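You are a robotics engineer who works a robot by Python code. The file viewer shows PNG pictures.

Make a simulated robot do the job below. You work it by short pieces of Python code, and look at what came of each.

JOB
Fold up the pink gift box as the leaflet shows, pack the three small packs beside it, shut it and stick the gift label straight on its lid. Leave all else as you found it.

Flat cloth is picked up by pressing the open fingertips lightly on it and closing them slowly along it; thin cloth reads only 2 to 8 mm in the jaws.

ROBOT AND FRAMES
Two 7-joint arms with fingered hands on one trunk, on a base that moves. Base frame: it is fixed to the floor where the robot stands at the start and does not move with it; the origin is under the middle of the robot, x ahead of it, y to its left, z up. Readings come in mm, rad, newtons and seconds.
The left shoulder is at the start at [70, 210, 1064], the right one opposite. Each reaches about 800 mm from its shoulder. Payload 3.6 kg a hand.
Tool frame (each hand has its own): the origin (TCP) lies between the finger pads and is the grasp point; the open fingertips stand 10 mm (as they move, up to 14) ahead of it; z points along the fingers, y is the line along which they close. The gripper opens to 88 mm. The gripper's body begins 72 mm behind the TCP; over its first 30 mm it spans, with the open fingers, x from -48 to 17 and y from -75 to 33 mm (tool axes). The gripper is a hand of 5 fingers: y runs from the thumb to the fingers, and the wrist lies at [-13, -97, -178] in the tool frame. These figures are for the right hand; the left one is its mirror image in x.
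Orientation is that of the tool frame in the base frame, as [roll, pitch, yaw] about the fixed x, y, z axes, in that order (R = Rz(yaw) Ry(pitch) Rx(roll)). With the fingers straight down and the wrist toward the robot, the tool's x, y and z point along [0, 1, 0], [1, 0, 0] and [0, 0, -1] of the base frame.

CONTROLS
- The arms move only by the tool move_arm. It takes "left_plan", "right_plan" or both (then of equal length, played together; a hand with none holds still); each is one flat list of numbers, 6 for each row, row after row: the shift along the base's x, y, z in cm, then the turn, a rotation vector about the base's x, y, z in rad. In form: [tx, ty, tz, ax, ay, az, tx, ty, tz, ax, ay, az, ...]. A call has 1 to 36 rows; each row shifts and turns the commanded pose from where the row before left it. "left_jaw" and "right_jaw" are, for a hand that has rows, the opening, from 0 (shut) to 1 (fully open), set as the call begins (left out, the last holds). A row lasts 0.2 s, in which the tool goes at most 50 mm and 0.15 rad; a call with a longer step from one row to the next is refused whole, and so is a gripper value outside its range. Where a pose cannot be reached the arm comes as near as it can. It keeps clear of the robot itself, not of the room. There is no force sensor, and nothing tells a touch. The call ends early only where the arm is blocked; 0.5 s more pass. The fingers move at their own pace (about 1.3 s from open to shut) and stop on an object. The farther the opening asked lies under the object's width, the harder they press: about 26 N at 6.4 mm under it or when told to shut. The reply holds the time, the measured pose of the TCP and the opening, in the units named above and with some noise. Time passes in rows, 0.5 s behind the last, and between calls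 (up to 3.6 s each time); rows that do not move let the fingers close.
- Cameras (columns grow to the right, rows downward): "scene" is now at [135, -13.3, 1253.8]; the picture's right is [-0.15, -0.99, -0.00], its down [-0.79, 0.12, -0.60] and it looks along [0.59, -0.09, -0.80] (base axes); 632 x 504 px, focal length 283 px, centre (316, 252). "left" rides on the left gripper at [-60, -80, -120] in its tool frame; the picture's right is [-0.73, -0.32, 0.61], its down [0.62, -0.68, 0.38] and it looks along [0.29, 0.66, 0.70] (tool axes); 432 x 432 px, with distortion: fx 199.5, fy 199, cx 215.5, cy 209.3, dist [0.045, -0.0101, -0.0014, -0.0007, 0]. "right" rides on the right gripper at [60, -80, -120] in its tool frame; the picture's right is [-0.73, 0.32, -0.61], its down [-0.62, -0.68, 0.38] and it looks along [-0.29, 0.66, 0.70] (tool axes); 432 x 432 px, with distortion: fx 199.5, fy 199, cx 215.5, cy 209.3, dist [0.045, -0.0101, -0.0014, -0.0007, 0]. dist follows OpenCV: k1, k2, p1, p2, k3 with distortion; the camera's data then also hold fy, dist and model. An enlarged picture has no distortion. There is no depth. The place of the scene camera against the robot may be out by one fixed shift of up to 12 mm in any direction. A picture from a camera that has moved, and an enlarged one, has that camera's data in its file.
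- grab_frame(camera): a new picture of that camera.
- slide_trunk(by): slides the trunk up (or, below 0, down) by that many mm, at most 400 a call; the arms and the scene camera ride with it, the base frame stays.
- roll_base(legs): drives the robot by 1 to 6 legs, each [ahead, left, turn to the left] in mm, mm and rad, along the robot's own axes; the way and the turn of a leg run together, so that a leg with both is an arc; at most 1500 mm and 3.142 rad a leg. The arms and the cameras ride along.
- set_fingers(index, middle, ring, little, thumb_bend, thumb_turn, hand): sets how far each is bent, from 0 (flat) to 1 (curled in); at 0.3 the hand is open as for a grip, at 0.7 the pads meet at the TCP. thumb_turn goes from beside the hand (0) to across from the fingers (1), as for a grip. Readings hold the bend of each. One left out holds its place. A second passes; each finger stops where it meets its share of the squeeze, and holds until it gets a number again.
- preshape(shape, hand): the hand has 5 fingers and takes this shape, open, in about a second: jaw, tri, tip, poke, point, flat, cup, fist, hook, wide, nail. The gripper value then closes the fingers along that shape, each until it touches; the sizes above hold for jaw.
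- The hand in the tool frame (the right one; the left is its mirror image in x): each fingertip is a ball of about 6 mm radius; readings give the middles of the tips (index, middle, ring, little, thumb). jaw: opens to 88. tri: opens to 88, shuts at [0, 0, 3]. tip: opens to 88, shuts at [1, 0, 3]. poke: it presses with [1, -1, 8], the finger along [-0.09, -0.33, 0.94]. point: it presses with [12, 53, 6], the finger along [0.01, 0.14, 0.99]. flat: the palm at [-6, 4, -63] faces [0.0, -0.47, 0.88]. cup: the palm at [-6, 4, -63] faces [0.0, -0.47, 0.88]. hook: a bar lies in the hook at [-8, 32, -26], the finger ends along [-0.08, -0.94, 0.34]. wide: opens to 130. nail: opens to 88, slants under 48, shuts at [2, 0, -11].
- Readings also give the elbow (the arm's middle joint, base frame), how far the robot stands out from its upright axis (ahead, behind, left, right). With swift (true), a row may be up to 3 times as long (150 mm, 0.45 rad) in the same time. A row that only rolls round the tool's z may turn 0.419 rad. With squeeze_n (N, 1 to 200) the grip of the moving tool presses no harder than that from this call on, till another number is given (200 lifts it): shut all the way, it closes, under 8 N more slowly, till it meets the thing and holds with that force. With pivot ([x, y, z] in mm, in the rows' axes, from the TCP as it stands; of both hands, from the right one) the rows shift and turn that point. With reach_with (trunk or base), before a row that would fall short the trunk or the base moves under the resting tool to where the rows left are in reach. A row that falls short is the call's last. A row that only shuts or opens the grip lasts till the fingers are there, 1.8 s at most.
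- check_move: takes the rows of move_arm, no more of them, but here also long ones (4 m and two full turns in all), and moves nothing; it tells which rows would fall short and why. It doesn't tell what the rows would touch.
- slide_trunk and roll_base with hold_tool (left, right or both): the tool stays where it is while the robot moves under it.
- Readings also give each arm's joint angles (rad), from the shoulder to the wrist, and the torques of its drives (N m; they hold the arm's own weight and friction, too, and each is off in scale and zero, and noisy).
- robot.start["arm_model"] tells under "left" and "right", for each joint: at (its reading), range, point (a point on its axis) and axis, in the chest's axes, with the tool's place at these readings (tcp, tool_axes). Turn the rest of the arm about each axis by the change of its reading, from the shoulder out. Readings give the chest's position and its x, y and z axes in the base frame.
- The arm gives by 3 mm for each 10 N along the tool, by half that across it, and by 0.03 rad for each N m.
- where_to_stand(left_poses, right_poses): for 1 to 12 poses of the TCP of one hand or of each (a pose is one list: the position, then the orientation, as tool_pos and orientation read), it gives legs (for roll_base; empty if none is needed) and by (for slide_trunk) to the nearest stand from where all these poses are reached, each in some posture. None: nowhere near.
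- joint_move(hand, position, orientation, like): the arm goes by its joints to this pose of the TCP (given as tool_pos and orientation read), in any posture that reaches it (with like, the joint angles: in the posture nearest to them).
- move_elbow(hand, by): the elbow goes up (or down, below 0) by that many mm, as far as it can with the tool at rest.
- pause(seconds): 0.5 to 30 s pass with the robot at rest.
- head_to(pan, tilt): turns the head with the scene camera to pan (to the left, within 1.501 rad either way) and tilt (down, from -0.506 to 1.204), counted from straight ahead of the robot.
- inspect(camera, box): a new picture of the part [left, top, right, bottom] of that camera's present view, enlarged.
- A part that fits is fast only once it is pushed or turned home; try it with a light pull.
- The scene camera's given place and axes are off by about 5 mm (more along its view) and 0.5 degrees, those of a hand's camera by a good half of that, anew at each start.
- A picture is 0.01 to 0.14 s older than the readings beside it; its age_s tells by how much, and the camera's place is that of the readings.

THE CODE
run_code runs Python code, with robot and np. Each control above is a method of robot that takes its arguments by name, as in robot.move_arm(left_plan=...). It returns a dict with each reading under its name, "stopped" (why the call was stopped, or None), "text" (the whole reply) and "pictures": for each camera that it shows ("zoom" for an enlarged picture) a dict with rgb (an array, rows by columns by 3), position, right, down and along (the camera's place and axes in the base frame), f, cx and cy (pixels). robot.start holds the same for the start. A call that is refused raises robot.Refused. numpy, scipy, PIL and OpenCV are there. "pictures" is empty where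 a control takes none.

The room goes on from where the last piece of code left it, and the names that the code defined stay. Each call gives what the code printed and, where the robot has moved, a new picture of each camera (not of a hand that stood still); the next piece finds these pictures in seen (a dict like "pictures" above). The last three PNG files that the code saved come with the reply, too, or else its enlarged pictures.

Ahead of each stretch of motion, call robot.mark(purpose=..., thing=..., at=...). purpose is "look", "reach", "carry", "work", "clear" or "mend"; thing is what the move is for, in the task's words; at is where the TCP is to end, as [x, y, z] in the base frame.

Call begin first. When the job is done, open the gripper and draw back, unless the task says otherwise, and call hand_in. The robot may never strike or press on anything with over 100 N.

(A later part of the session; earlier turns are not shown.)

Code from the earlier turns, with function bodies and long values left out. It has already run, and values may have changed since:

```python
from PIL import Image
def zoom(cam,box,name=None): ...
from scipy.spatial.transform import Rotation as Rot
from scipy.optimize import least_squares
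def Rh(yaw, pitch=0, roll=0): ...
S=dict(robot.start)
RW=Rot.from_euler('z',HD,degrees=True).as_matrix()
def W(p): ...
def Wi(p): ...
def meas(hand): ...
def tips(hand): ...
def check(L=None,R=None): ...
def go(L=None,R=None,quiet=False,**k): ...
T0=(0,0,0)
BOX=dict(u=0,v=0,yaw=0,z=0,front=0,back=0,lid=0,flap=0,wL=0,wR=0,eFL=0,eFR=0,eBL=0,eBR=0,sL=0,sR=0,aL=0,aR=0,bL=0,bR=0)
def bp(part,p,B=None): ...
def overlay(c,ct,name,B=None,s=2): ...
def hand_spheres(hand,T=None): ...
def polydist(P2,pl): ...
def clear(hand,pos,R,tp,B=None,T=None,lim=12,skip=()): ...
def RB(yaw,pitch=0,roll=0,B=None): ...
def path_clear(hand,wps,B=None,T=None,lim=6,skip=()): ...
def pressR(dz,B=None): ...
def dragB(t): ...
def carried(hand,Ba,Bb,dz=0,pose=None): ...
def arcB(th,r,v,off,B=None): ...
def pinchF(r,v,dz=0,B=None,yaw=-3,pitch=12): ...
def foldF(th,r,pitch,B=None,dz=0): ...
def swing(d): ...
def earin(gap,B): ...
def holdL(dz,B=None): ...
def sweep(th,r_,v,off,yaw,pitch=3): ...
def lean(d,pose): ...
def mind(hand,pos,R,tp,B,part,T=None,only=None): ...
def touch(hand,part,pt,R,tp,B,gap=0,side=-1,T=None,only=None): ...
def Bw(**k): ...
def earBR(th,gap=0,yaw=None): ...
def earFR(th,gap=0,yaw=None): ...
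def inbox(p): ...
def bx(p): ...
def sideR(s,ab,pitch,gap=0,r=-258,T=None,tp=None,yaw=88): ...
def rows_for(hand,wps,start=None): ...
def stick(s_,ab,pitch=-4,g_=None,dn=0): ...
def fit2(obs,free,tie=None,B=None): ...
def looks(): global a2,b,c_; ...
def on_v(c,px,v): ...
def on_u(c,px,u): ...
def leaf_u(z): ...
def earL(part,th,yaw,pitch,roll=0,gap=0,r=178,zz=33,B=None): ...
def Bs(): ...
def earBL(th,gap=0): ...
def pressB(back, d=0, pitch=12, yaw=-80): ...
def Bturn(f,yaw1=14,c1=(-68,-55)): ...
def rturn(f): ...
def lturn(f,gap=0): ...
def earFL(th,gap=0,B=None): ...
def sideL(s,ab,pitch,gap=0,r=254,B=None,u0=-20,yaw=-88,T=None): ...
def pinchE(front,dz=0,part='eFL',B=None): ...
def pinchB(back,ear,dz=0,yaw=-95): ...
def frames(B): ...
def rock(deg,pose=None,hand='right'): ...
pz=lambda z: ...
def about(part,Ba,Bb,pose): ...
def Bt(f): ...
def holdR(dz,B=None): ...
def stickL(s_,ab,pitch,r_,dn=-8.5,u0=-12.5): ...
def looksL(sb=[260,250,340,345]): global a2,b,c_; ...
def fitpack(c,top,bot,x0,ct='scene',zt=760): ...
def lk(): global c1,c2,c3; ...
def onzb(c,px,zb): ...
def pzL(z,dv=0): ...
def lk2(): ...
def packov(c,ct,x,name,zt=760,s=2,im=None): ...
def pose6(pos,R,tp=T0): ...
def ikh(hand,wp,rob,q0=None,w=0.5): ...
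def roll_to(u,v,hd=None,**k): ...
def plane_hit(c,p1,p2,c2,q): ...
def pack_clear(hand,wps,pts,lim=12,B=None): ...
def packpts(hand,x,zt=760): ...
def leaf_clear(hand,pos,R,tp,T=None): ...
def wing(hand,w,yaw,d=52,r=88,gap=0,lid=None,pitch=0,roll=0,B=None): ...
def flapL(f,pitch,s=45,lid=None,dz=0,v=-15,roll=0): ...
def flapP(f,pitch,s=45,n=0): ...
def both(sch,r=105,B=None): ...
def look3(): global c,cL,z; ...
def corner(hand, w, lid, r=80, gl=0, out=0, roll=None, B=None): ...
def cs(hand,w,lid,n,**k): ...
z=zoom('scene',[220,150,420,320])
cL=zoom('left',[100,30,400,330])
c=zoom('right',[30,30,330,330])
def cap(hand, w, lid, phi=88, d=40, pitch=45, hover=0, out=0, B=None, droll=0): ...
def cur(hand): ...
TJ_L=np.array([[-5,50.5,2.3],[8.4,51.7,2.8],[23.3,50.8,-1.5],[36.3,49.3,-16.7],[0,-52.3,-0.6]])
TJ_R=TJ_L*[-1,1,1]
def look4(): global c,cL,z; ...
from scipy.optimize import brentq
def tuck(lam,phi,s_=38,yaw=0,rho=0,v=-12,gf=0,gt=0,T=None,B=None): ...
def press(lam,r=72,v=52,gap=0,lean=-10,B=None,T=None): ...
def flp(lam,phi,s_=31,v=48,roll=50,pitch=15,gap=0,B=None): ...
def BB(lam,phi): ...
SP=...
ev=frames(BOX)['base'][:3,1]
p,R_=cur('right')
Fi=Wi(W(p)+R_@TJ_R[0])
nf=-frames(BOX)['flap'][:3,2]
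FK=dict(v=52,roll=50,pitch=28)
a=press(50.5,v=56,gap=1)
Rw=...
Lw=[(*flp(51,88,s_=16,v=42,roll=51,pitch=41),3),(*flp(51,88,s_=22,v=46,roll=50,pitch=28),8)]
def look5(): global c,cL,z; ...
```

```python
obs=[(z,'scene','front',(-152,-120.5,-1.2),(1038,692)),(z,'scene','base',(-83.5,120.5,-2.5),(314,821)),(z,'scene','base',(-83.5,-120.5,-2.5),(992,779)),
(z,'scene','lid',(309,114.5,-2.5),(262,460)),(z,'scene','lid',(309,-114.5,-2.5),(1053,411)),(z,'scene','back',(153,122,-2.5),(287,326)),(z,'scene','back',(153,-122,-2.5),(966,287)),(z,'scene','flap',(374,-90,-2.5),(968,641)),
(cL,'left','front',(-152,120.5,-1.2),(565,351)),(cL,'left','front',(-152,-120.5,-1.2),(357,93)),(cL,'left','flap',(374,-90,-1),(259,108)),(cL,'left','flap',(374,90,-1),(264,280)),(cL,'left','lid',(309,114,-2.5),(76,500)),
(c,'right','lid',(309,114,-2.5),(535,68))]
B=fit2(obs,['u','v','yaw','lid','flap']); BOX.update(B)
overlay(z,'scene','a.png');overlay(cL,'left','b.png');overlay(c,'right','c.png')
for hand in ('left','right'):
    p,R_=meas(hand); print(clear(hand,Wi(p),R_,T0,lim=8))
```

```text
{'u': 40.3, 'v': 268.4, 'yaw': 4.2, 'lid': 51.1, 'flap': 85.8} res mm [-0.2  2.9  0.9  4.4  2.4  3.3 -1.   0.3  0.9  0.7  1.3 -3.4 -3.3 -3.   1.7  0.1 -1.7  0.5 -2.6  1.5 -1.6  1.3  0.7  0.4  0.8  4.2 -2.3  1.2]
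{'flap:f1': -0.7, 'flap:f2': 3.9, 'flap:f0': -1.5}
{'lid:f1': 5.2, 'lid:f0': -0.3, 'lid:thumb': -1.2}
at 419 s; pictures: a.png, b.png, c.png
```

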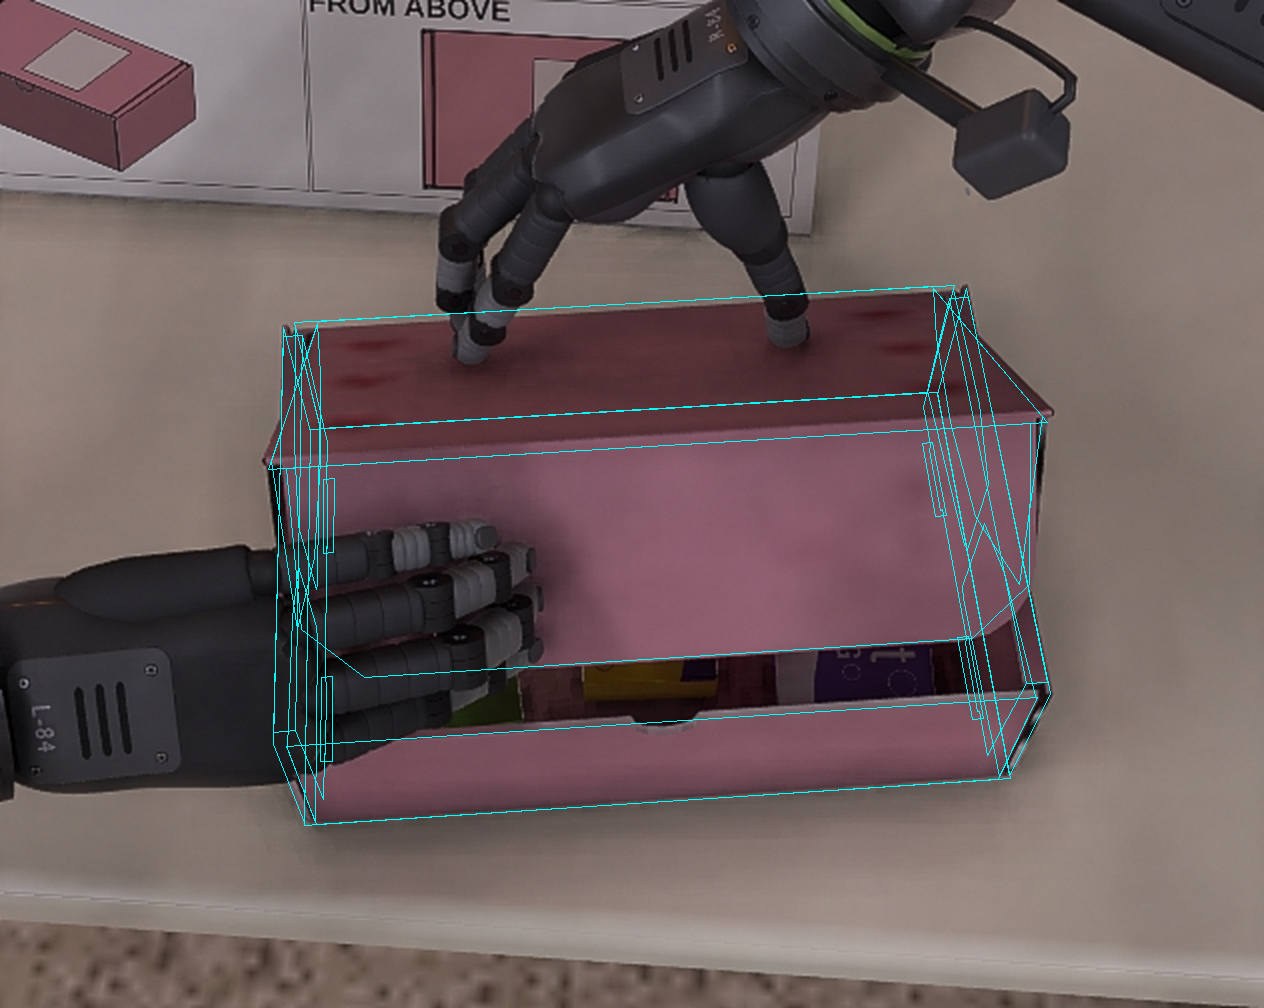

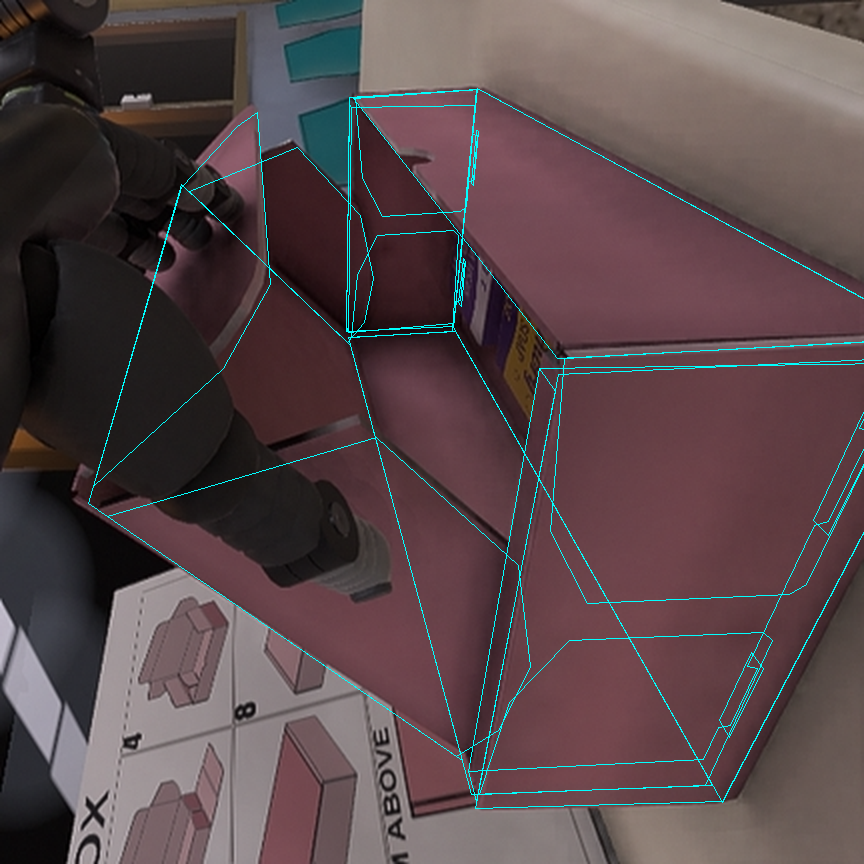

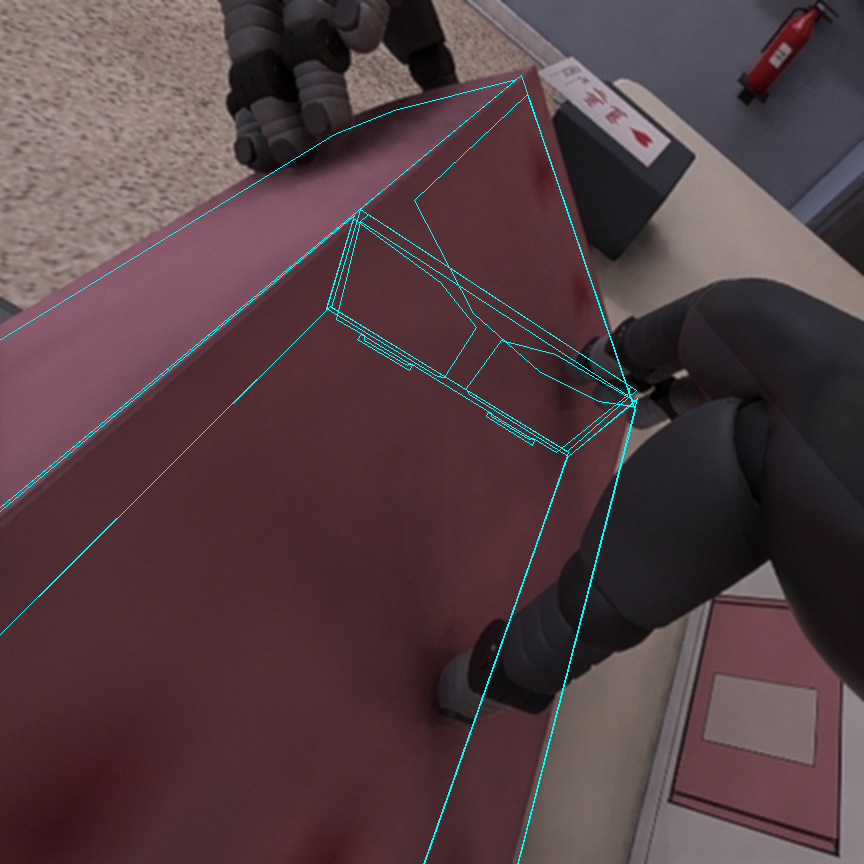

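```python
F=frames(BOX)['lid']; q=(tips('right')[0]-F[:3,3])@F[:3,:3]; print(q); r0,v0=q[0]-153,q[1]
FK=dict(v=48,roll=50,pitch=28)
sch=[(52,89,24),(54,93,26),(56,97,28),(58,101,30),(59.5,103.5,31),(61,105,31)]
Rw=[(*press(l,r=r0,v=v0),1) for l,f,s in sch]; Lw=[(*flp(l,f,s_=s,**FK),1) for l,f,s in sch]
print(clear('left',*Lw[-1][:3],B=BB(61,105),T=TJ_L,lim=12))
robot.mark(purpose='work',thing='lid flap: push it in while lowering the lid',at=[float(x) for x in W(Lw[-1][0])-Lw[-1][1]@Lw[-1][2]])
go(Lw,Rw)
BOX.update(BB(61,105)); look5()
```

```text
[228.4  57.1  -8.5]
{'flap:f1': 3.2, 'flap:f2': -0.3, 'flap:f0': 9.0, 'flap:f3': 5.4, 'eFL:thumb': 9.3, 'sL:thumb': 4.9, 'aL:thumb': 7.6}
left tcp [-32.6 354.3 848.8] err [-0.6 -1.2  0.2] rot [ 0.2 -0.1 -0.3] w 90.3 elbow [-296.6  730.5 1024.4]
   tips [[-49.7, 307.9, 858.9], [-39.5, 306.9, 870.4], [-33.8, 308.6, 881.3], [-35.9, 318.1, 900.8], [-16.2, 402.1, 832.4]]
   q [0.084, 0.979, -0.895, 2.101, 1.967, -0.201, -2.302] tq [5.35, 7.03, 1.79, 3.14, 0.1, 0.43, 0.11] bend [0.29, 0.28, 0.28, 0.29, 0.36, 0.97]
right tcp [ 64.8 276.4 879. ] err [-0.3 -0.4  0.5] rot [-0.2  0.1 -0.1] w 89.2 elbow [ -83.2  -41.3 1062. ]
   tips [[56.4, 326.4, 879.9], [69.2, 328.9, 876.1], [84.2, 330.0, 877.6], [100.0, 328.3, 891.4], [68.3, 225.0, 876.5]]
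   q [1.007, 0.464, -1.243, 1.468, 1.663, -1.173, -0.78] tq [12.69, 0.53, 6.16, 2.19, 0.4, 0.23, -0.08] bend [0.29, 0.29, 0.29, 0.28, 0.28, 0.97]
at 421 s; pictures: scene, right, left, a.png, b.png, c.png
```

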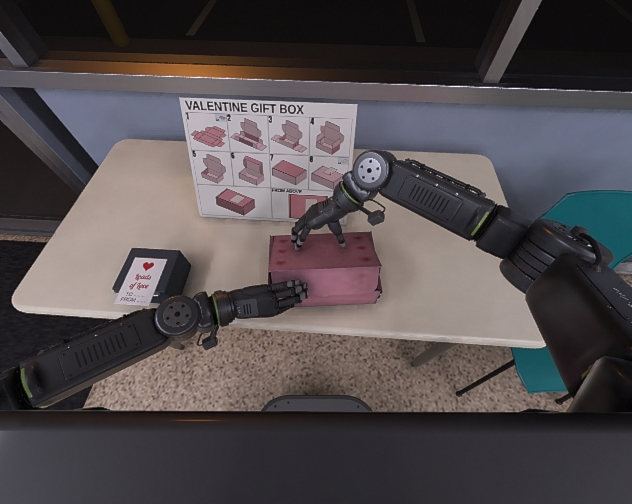

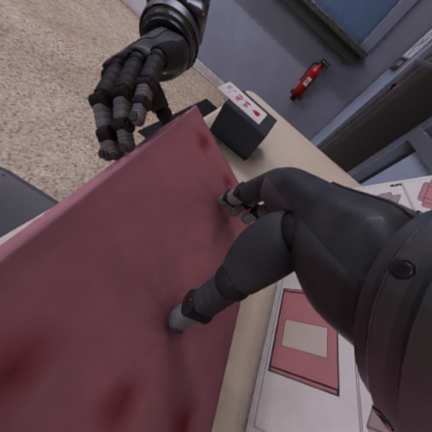

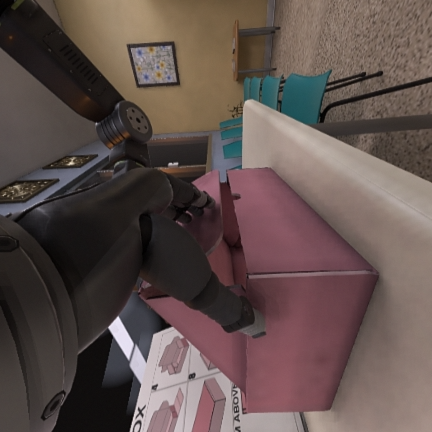

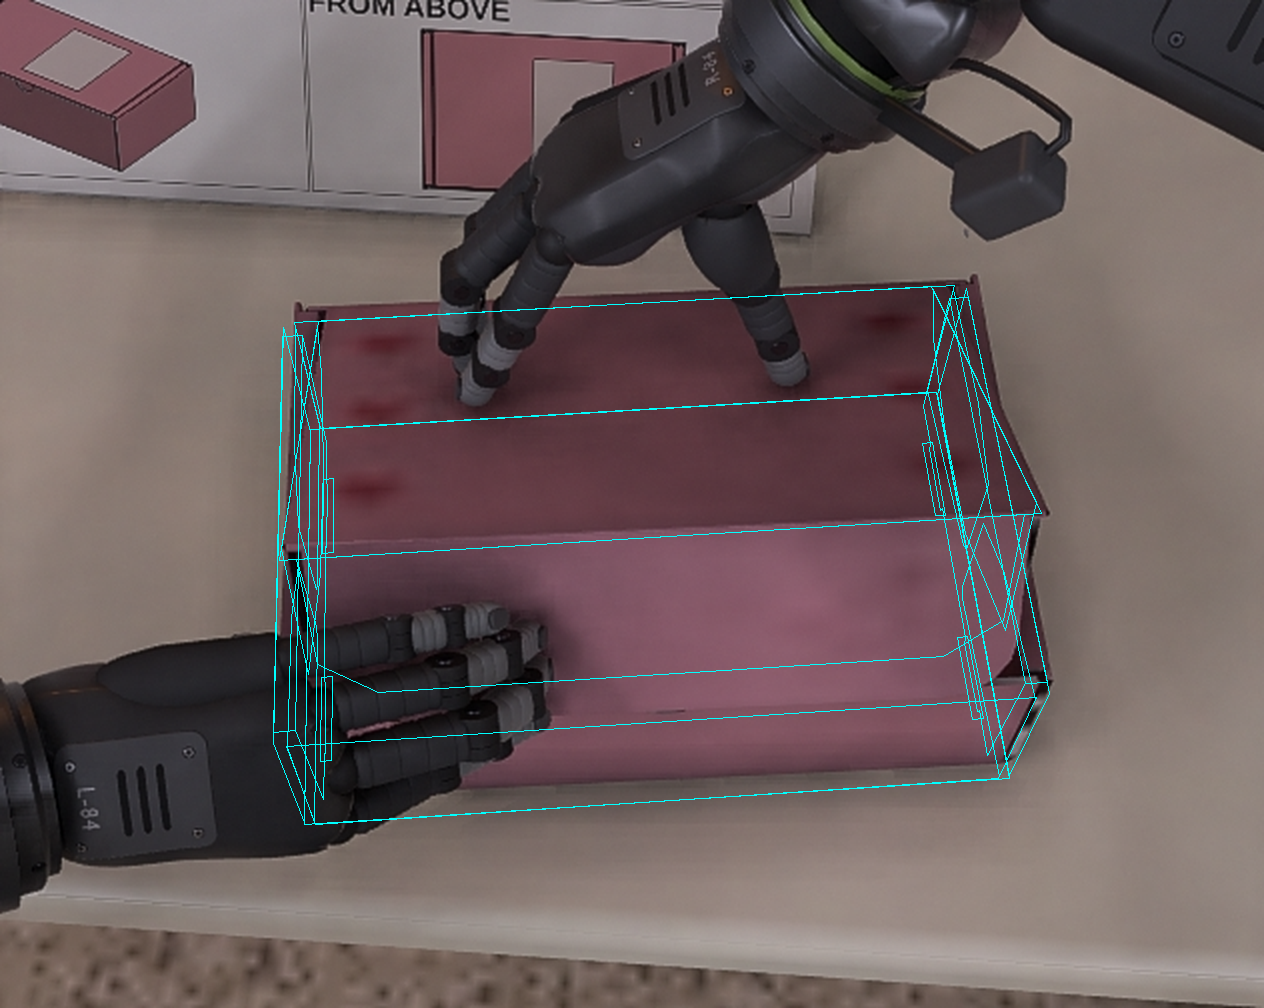

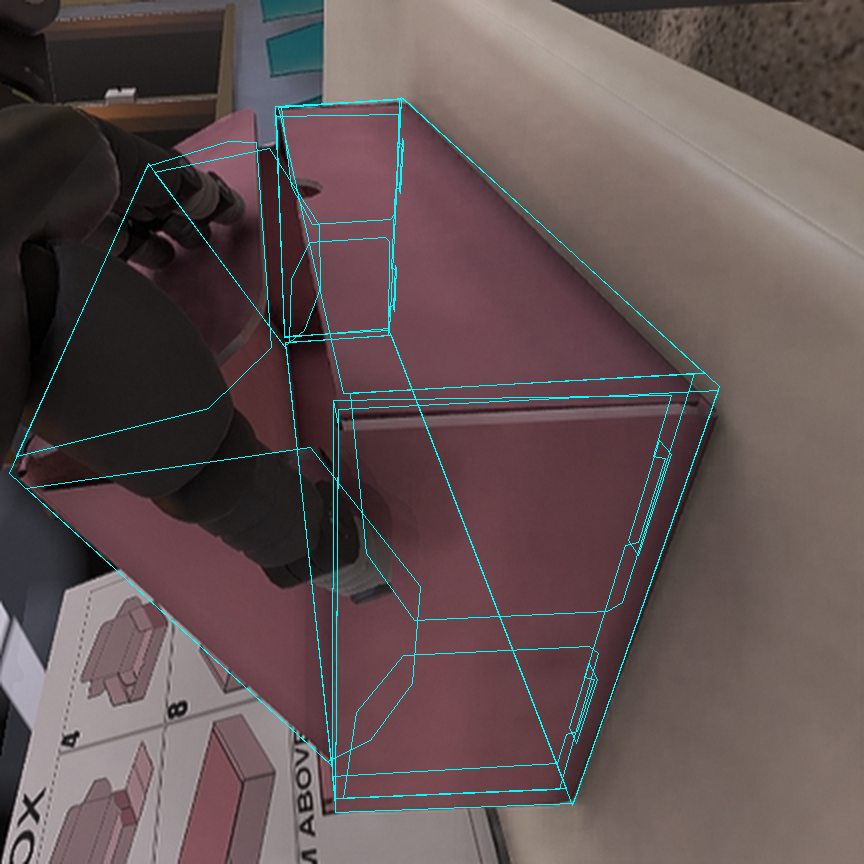

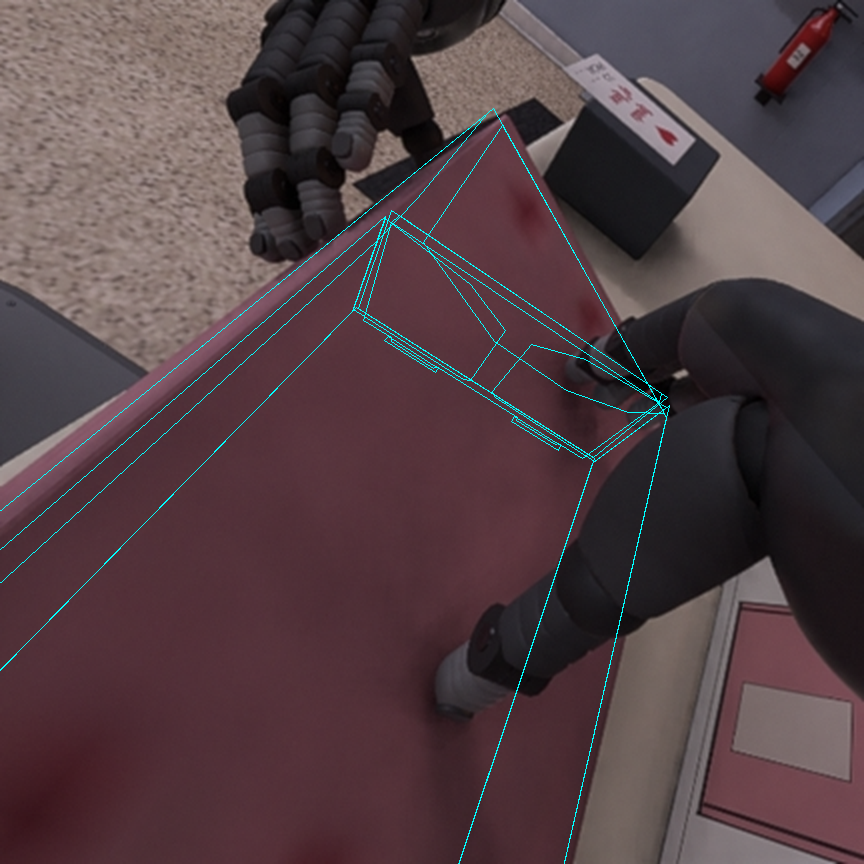

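```python
obs=[(z,'scene','front',(-152,-120.5,-1.2),(1034,678)),(z,'scene','base',(-83.5,-120.5,-2.5),(1000,761)),
(z,'scene','lid',(309,114.5,-2.5),(283,547)),(z,'scene','lid',(309,-114.5,-2.5),(1048,513)),(z,'scene','back',(153,122,-2.5),(298,304)),(z,'scene','back',(153,-122,-2.5),(974,276)),(z,'scene','flap',(374,-90,-2.5),(972,695)),
(cL,'left','front',(-152,120.5,-1.2),(343,424)),(cL,'left','front',(-152,-120.5,-1.2),(282,103)),(cL,'left','flap',(374,-90,-1),(254,108)),(cL,'left','lid',(309,114,-2.5),(17,470)),(cL,'left','base',(-83,126,-2.5),(719,414)),
(c,'right','lid',(309,114,-2.5),(508,116))]
B=fit2(obs,['u','v','yaw','lid','flap']); BOX.update(B)
overlay(z,'scene','a.png')
cz=zoom('left',[190,150,290,300]); overlay(cz,'left','b.png')
for hand in ('left','right'):
    p,R_=meas(hand); print(clear(hand,Wi(p),R_,T0,lim=8))
Fb=np.linalg.inv(frames(BOX)['base']); print('flap tip in box',(Fb@np.r_[bp('flap',(374,0,-2.5)),1]).round(1))
```

```text
{'u': 46.0, 'v': 265.7, 'yaw': 3.5, 'lid': 63.9, 'flap': 87.0} res mm [ 2.4  3.5  0.7  5.8 -0.7 -0.1  1.9 -1.6  1.6 -1.4 -2.9 -2.4 -3.7  1.8 -0.5 -3.5 -2.4  4.6 -2.5  2.   2.1  4.9  0.9 -2.6 -2.   3.5]
{'flap:f1': -4.0, 'flap:f2': -3.6, 'flap:f0': -1.1, 'flap:f3': 7.5, 'sL:thumb': 6.2}
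{'lid:f1': 2.7, 'lid:f0': 0.1, 'lid:thumb': -0.7}
flap tip in box [-91.3  -0.   88.    1. ]
at 421 s; pictures: a.png, b.png
```

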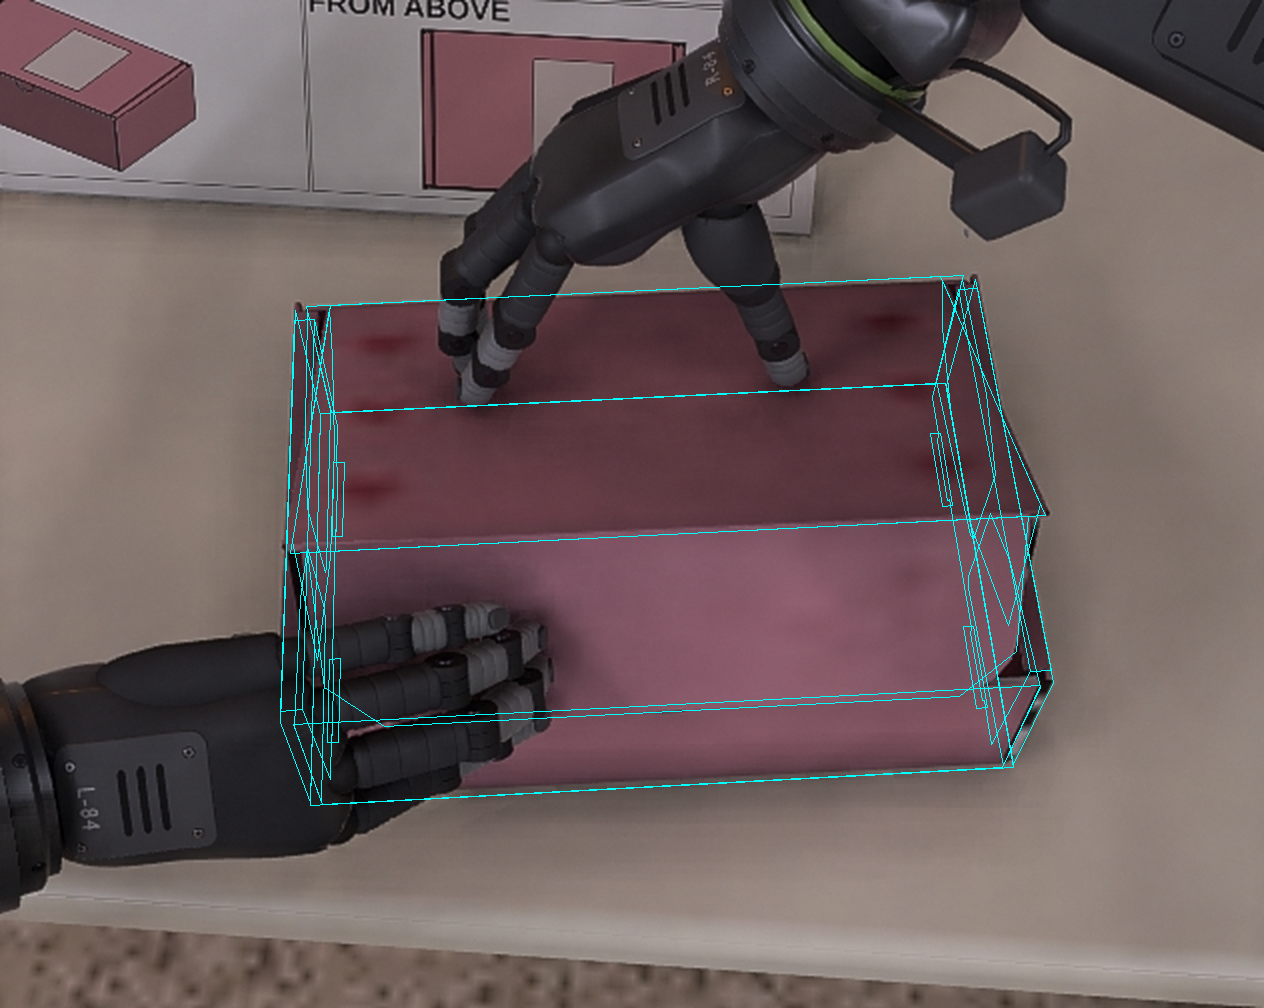

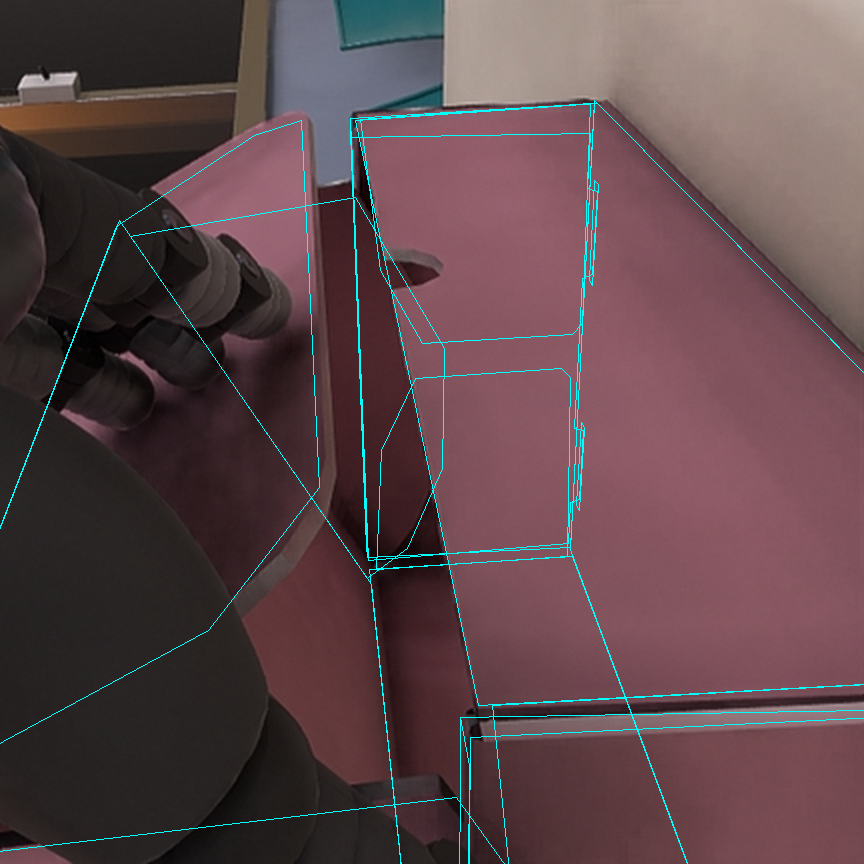

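```python
r=robot.inspect(camera='right',box=[0,60,330,390])
Fb=np.linalg.inv(frames(BOX)['base']); ib=lambda p:(Fb@np.r_[p,1])[:3]
print([ib(t).round(1) for t in tips('right')],[ib(t).round(1) for t in tips('left')])
TR=np.array(S['right_fingertips']); print(TR)
def hook(th,zi=56,gap=0,rho=0,T=None,B=None):
    # thumb centre at th (box frame), index behind the back wall at height zi
    T=TR if T is None else T; B=B or BOX
    def f(x):
        R=Rh(x[0],x[1],rho); d=R@(T[0]-T[4]); return [th[0]+d[0]-(83.5+6.3+gap+zi*np.cos(np.radians(B['back']))),th[2]+d[2]-zi]
    x=least_squares(f,[45,-30]).x
    return (bp('base',th,B),RB(x[0],x[1],rho,B),T[4]),x
th=ib(tips('right')[4])
for rho in (0,-15,15):
  for zi,gap in ((58,0),(62,0)):
    wp,x=hook(th,zi,gap,rho); P=Wi(W(wp[0])+(TR-TR[4])@wp[1].T)
    print(rho,zi,x.round(),[ib(p).round().tolist() for p in P[:4]],clear('right',*wp,T=TR,lim=8),leaf_clear('right',*wp,T=TR),ikh('right',wp,(-400,284,1210)))
```

```text
[array([ 14.1,  60. , 116.9]), array([ 27. ,  61.7, 113.1]), array([ 42.1,  61.9, 114.6]), array([ 57.7,  59.2, 128.4]), array([ 19.8, -41.9, 113.5])] [array([-92.9,  48. ,  95.9]), array([-82.8,  46.3, 107.4]), array([-77. ,  47.7, 118.3]), array([-78.5,  57.3, 137.8]), array([-53.7, 139.9,  69.4])]
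[[  4.9  50.4   1.7]
 [ -8.5  51.9   3.2]
 [-23.1  52.1  -0.9]
 [-36.   49.8 -17.3]
 [ -0.2 -51.6   0.7]]
0 58 [ 31. -32.] [[91.0, 6.0, 58.0], [98.0, -5.0, 56.0], [108.0, -17.0, 59.0], [120.0, -24.0, 74.0]] {'back:f1': 7.3, 'back:f0': -0.0, 'lid:f0': 6.6, 'lid:thumb': -0.7} {'f2': 78, 'f3': 74} (array([ 1.5,  0.2, -1.9,  1.3,  1.5, -1.1,  0.5]), np.float64(0.0), np.float64(0.33), 'elbow', array([ -31.,   27., 1169.]), 'wrist', array([ 123.,  247., 1052.]), 'd', 512)
0 62 [ 33. -30.] [[91.0, 10.0, 62.0], [99.0, -1.0, 60.0], [108.0, -12.0, 63.0], [121.0, -19.0, 79.0]] {'back:f1': 7.8, 'back:f0': -0.0, 'lid:f0': 4.6, 'lid:thumb': -0.7} {'f3': 76} (array([ 1.5,  0.3, -1.9,  1.4,  1.5, -1.1,  0.5]), np.float64(0.0), np.float64(0.35), 'elbow', array([ -32.,   19., 1168.]), 'wrist', array([ 116.,  244., 1054.]), 'd', 504)
-15 58 [ 41. -33.] [[91.0, 6.0, 58.0], [100.0, -4.0, 59.0], [110.0, -12.0, 66.0], [121.0, -14.0, 84.0]] {'back:f0': -0.0, 'lid:f0': 3.8, 'lid:thumb': -0.7} {'f3': 79} (array([ 1.5,  0.1, -2.1,  1.4,  1.4, -1.1,  0.6]), np.float64(0.0), np.float64(0.28), 'elbow', array([ -25.,   59., 1189.]), 'wrist', array([  88.,  289., 1049.]), 'd', 499)
-15 62 [ 42. -30.] [[91.0, 10.0, 62.0], [100.0, 1.0, 63.0], [111.0, -8.0, 71.0], [121.0, -10.0, 89.0]] {'back:f0': -0.0, 'lid:f0': 2.7, 'lid:thumb': -0.7} {} (array([ 1.5,  0.2, -2.1,  1.4,  1.3, -1.1,  0.6]), np.float64(0.0), np.float64(0.31), 'elbow', array([ -26.,   48., 1188.]), 'wrist', array([  80.,  284., 1051.]), 'd', 489)
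15 58 [ 21. -35.] [[91.0, 6.0, 58.0], [96.0, -5.0, 53.0], [103.0, -18.0, 52.0], [116.0, -31.0, 63.0]] {'back:f1': 4.8, 'back:f0': -0.0, 'lid:thumb': -0.7} {'f2': 77, 'f3': 72} (array([ 1.4,  0.3, -1.8,  1.2,  1.7, -1.1,  0.4]), np.float64(0.0), np.float64(0.35), 'elbow', array([ -40.,    2., 1143.]), 'wrist', array([ 150.,  199., 1040.]), 'd', 527)
15 62 [ 24. -32.] [[91.0, 10.0, 62.0], [96.0, -1.0, 57.0], [105.0, -14.0, 56.0], [117.0, -26.0, 67.0]] {'back:f1': 5.5, 'back:f0': -0.0, 'lid:f0': 6.0, 'lid:thumb': -0.7} {'f2': 79, 'f3': 73} (array([ 1.4,  0.3, -1.8,  1.2,  1.7, -1. ,  0.4]), np.float64(0.0), np.float64(0.37), 'elbow', array([ -42.,   -3., 1143.]), 'wrist', array([ 144.,  199., 1043.]), 'd', 521)
at 421 s; pictures: 723_zoom.png
```

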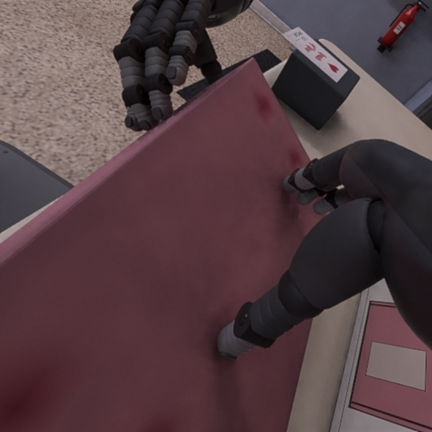

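```python
wp,x=hook(th,58,-0.5,0); pT=bp('base',th)
Rw=[(pT,RB(60,-2,5),TR[4],4),(pT,RB(36,-14,1),TR[4],3),(pT,RB(30,-26,0),TR[4],2),(*wp,2)]
path_clear('right',Rw,BOX,TR,lim=3)
n=len(rows_for('right',Rw)[0]); print(n)
pL,RL=cur('left')
sch=[(63,96,34),(63,99,33),(63,102,33),(63,105,32),(63,107,32)]
Lw=[(pL,RL,T0,n)]+[(*flp(l,f,s_=s,**FK),1) for l,f,s in sch]
print([ib(w[0]).round(1) for w in Lw[1:]],clear('left',*Lw[-1][:3],B=BB(63,107),T=TJ_L,lim=12))
(P,ra),(Q,rb)=SP('right',wp,TR),SP('left',Lw[-1],TJ_L); print('hands gap',(np.linalg.norm(P[:,None]-Q[None],axis=2)-ra[:,None]-rb[None]).min().round())
check(Lw,Rw)
```

```text
right 1 {'lid:thumb': -1.0}
   right 2 {'lid:thumb': -0.9}
   right 3 {'lid:thumb': -0.8}
   right 4 {'lid:thumb': -0.7}
   right 5 {'lid:thumb': -0.7}
   right 6 {'lid:thumb': -0.7}
   right 7 {'lid:thumb': -0.7}
   right 8 {'lid:thumb': -0.7}
   right 9 {'lid:thumb': -0.7}
   right 10 {'lid:thumb': -0.7}
   right 11 {'back:f0': 2.5, 'lid:thumb': -0.7}
   right 12 {'back:f0': -0.5, 'lid:thumb': -0.7}
12
[array([-76.9,  48. , 114.1]), array([-75. ,  48. , 114.1]), array([-73.5,  48. , 113.1]), array([-71.7,  48. , 113.3]), array([-70.7,  48. , 112.8])] {'front:f0': 11.8, 'flap:f1': 4.2, 'flap:f2': -0.3, 'flap:f0': 10.8, 'flap:f3': 4.2, 'eFL:thumb': 8.9, 'sL:thumb': 4.9, 'aL:thumb': 9.1}
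hands gap 115.0
17 rows: every row is in reach
left fingertips at the last pose, as now bent (base frame): [[485.0, -149.0, 851.0], [495.0, -148.0, 863.0], [501.0, -145.0, 874.0], [496.0, -137.0, 893.0], [499.0, -51.0, 825.0]]
right fingertips at the last pose, as now bent (base frame): [[667.0, -141.0, 820.0], [677.0, -151.0, 818.0], [689.0, -159.0, 822.0], [703.0, -163.0, 836.0], [611.0, -207.0, 876.0]]
at 421 s; pictures: scene
```

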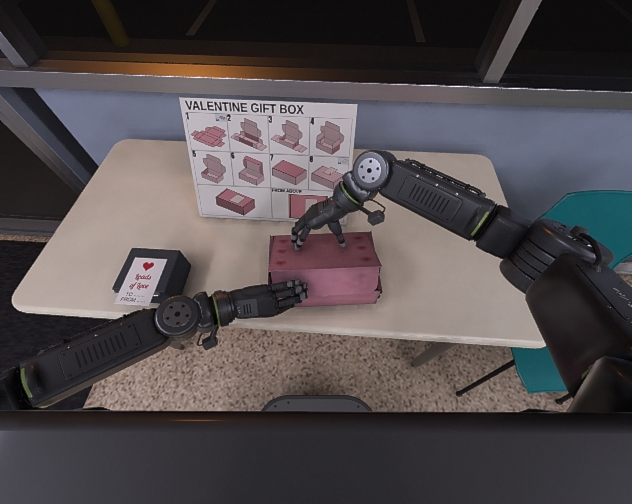

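```python
RLf=Lw[-1][1]
Lw=[(pL,RL,T0,n+1),(bp('base',(-67.5,49,115)),RLf,TJ_L[2],5)]
robot.mark(purpose='work',thing='lid flap: push it in, right index as a stop behind the box',at=[float(x) for x in W(Lw[-1][0])-Lw[-1][1]@Lw[-1][2]])
go(Lw,Rw)
BOX.update(flap=105)
def look6():
    global z,c,cL
    z=zoom('scene',[230,190,410,340]); overlay(z,'scene','a.png')
    cL=zoom('left',[132,132,432,432]); overlay(cL,'left','b.png')
    c=zoom('right',[0,100,330,430]); overlay(c,'right','c.png')
look6()
```

```text
left tcp [-24.2 354.5 843.8] err [-1.4 -0.3 -0.2] rot [-0.2 -0.1 -0.3] w 90.2 elbow [-298.   724.3 1012.6]
   tips [[-41.9, 308.4, 854.2], [-33.1, 306.3, 865.0], [-26.1, 308.9, 877.3], [-28.0, 318.8, 896.1], [-7.1, 401.9, 827.0]]
   q [0.075, 0.944, -0.852, 2.059, 1.998, -0.264, -2.34] tq [5.01, 6.58, 3.02, 2.96, 0.28, 0.58, 0.06] bend [0.29, 0.29, 0.28, 0.29, 0.36, 0.97]
right tcp [103.7 248.5 847.7] err [-0.6 -1.7 -1.8] rot [-0.2 -0.3  0.2] w 92.6 elbow [ -47.1   13.6 1108.9]
   tips [[137.1, 277.7, 819.2], [143.3, 265.6, 817.4], [153.6, 255.0, 820.8], [166.5, 248.4, 836.0], [68.2, 223.3, 875.3]]
   q [1.237, 0.291, -1.567, 1.323, 1.237, -1.333, 0.457] tq [14.07, -1.48, 5.97, 1.85, 0.32, 0.03, -0.1] bend [0.29, 0.29, 0.29, 0.28, 0.38, 0.97]
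at 425 s; pictures: scene, right, left, a.png, b.png, c.png
```

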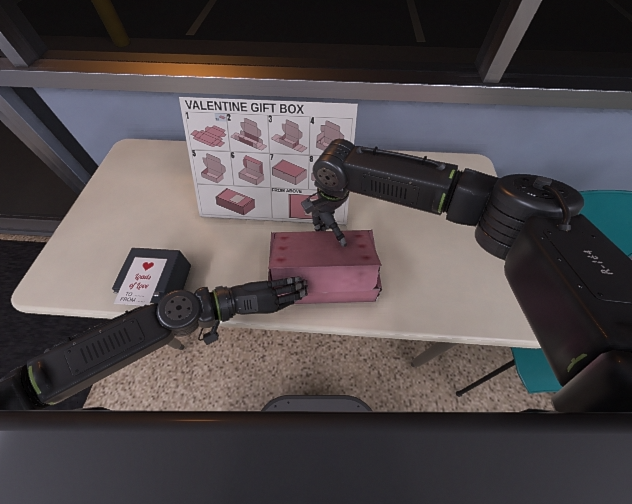

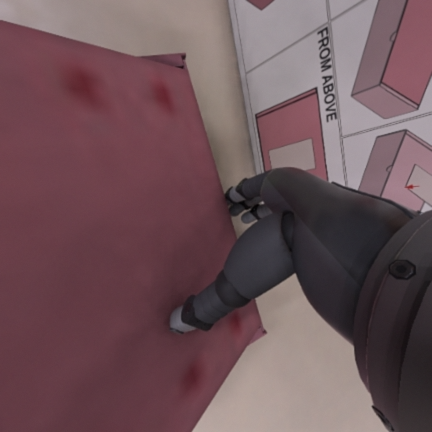

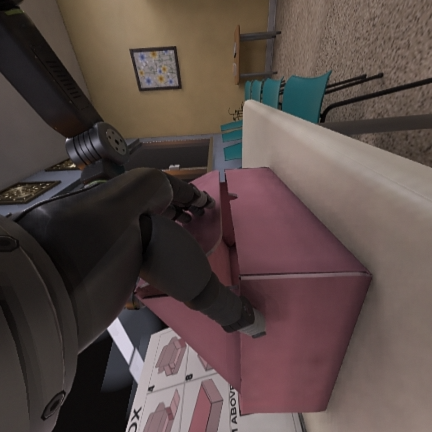

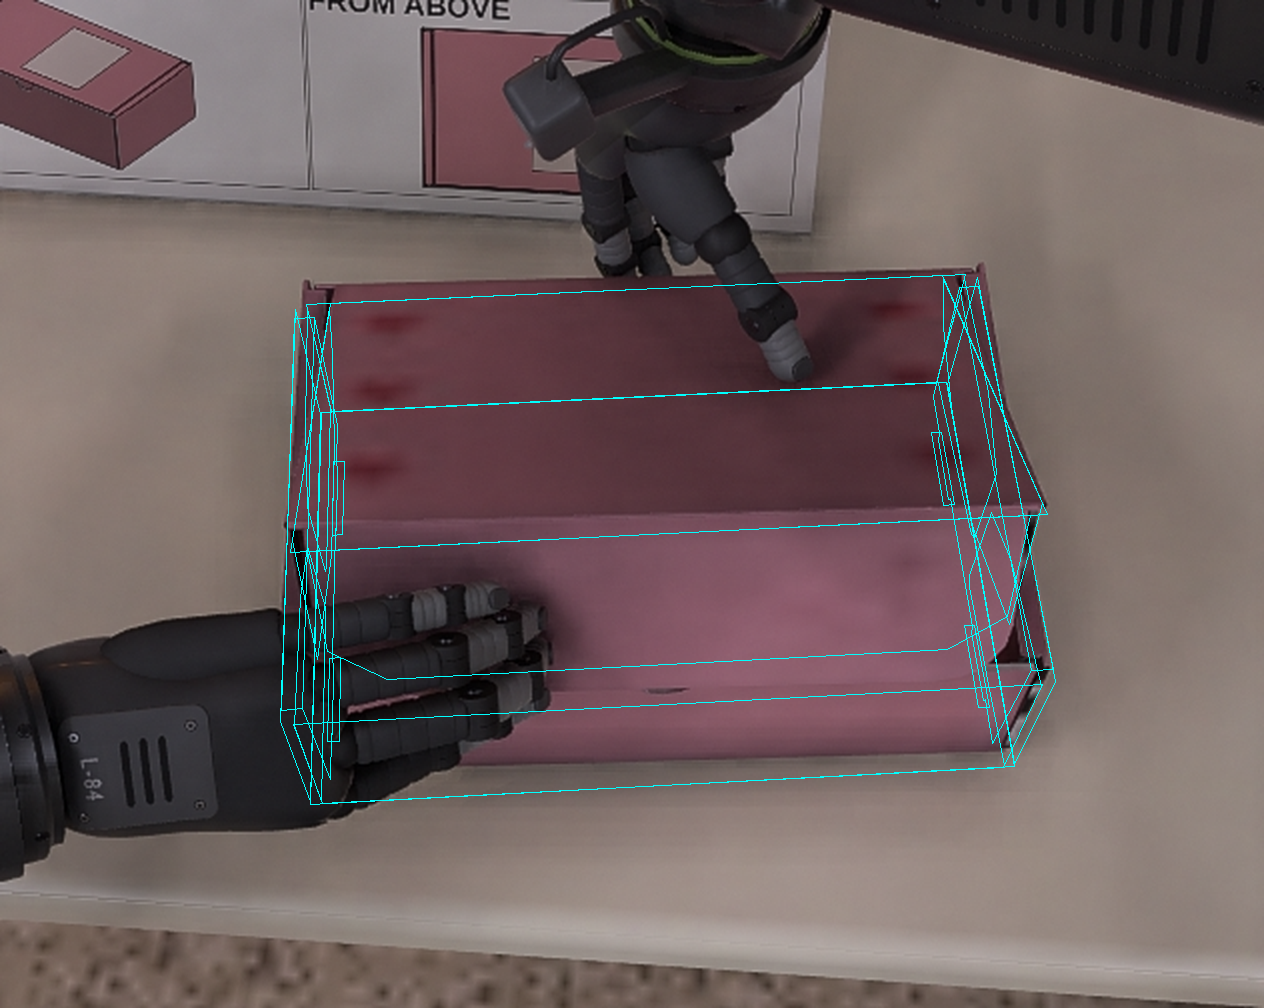

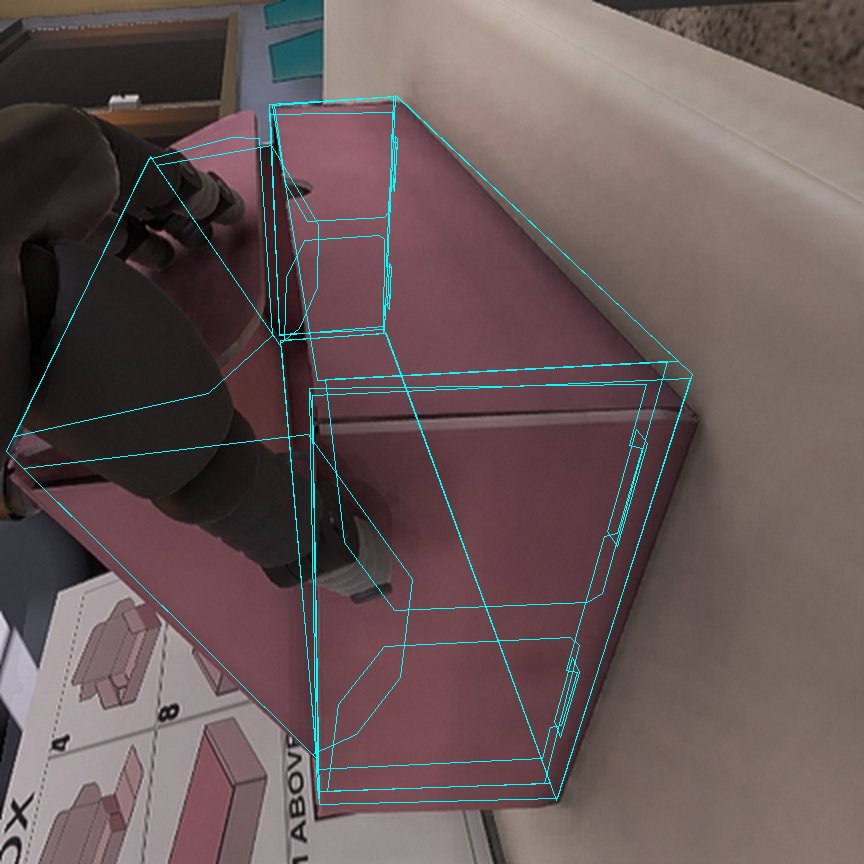

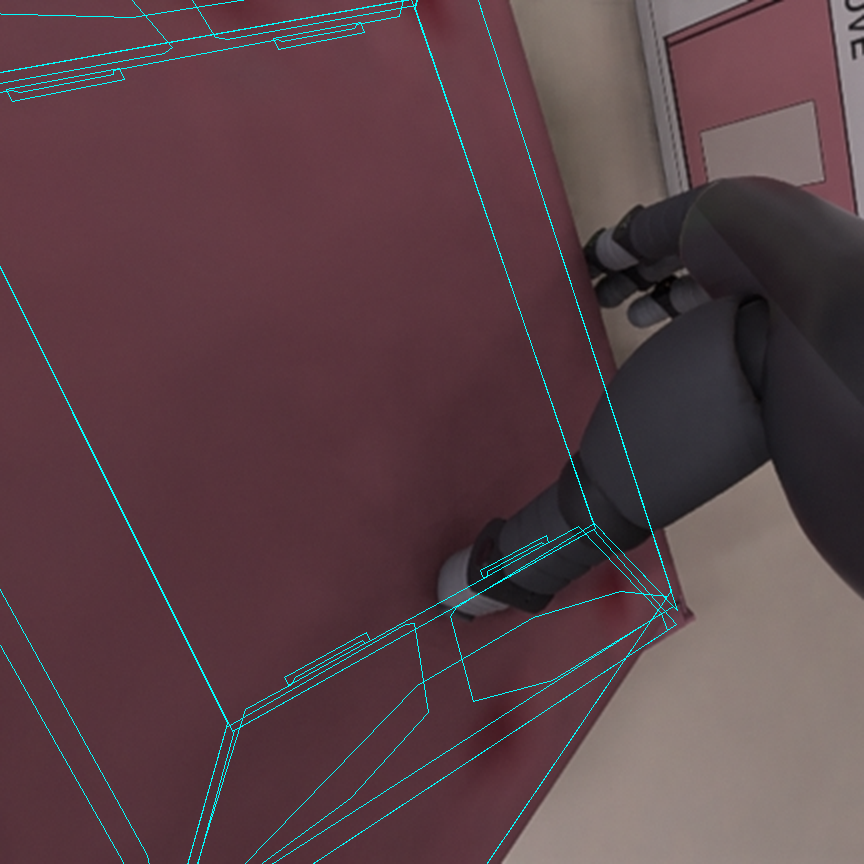

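```python
c=zoom('right',[100,20,400,380]); Image.fromarray(c['rgb']).resize((864,864),Image.LANCZOS).save('c.png') if c['rgb'].shape[0]==c['rgb'].shape[1] else Image.fromarray(c['rgb']).resize((c['rgb'].shape[1]*2,c['rgb'].shape[0]*2),Image.LANCZOS).save('c.png')
print(c['rgb'].shape)
c2=zoom('right',[195,160,285,250]); Image.fromarray(c2['rgb']).resize((864,864),Image.LANCZOS).save('b.png')
z2=zoom('scene',[340,255,400,310]); Image.fromarray(z2['rgb']).save('a.png')
```

```text
(432, 432, 3)
at 425 s; pictures: c.png, b.png, a.png
```

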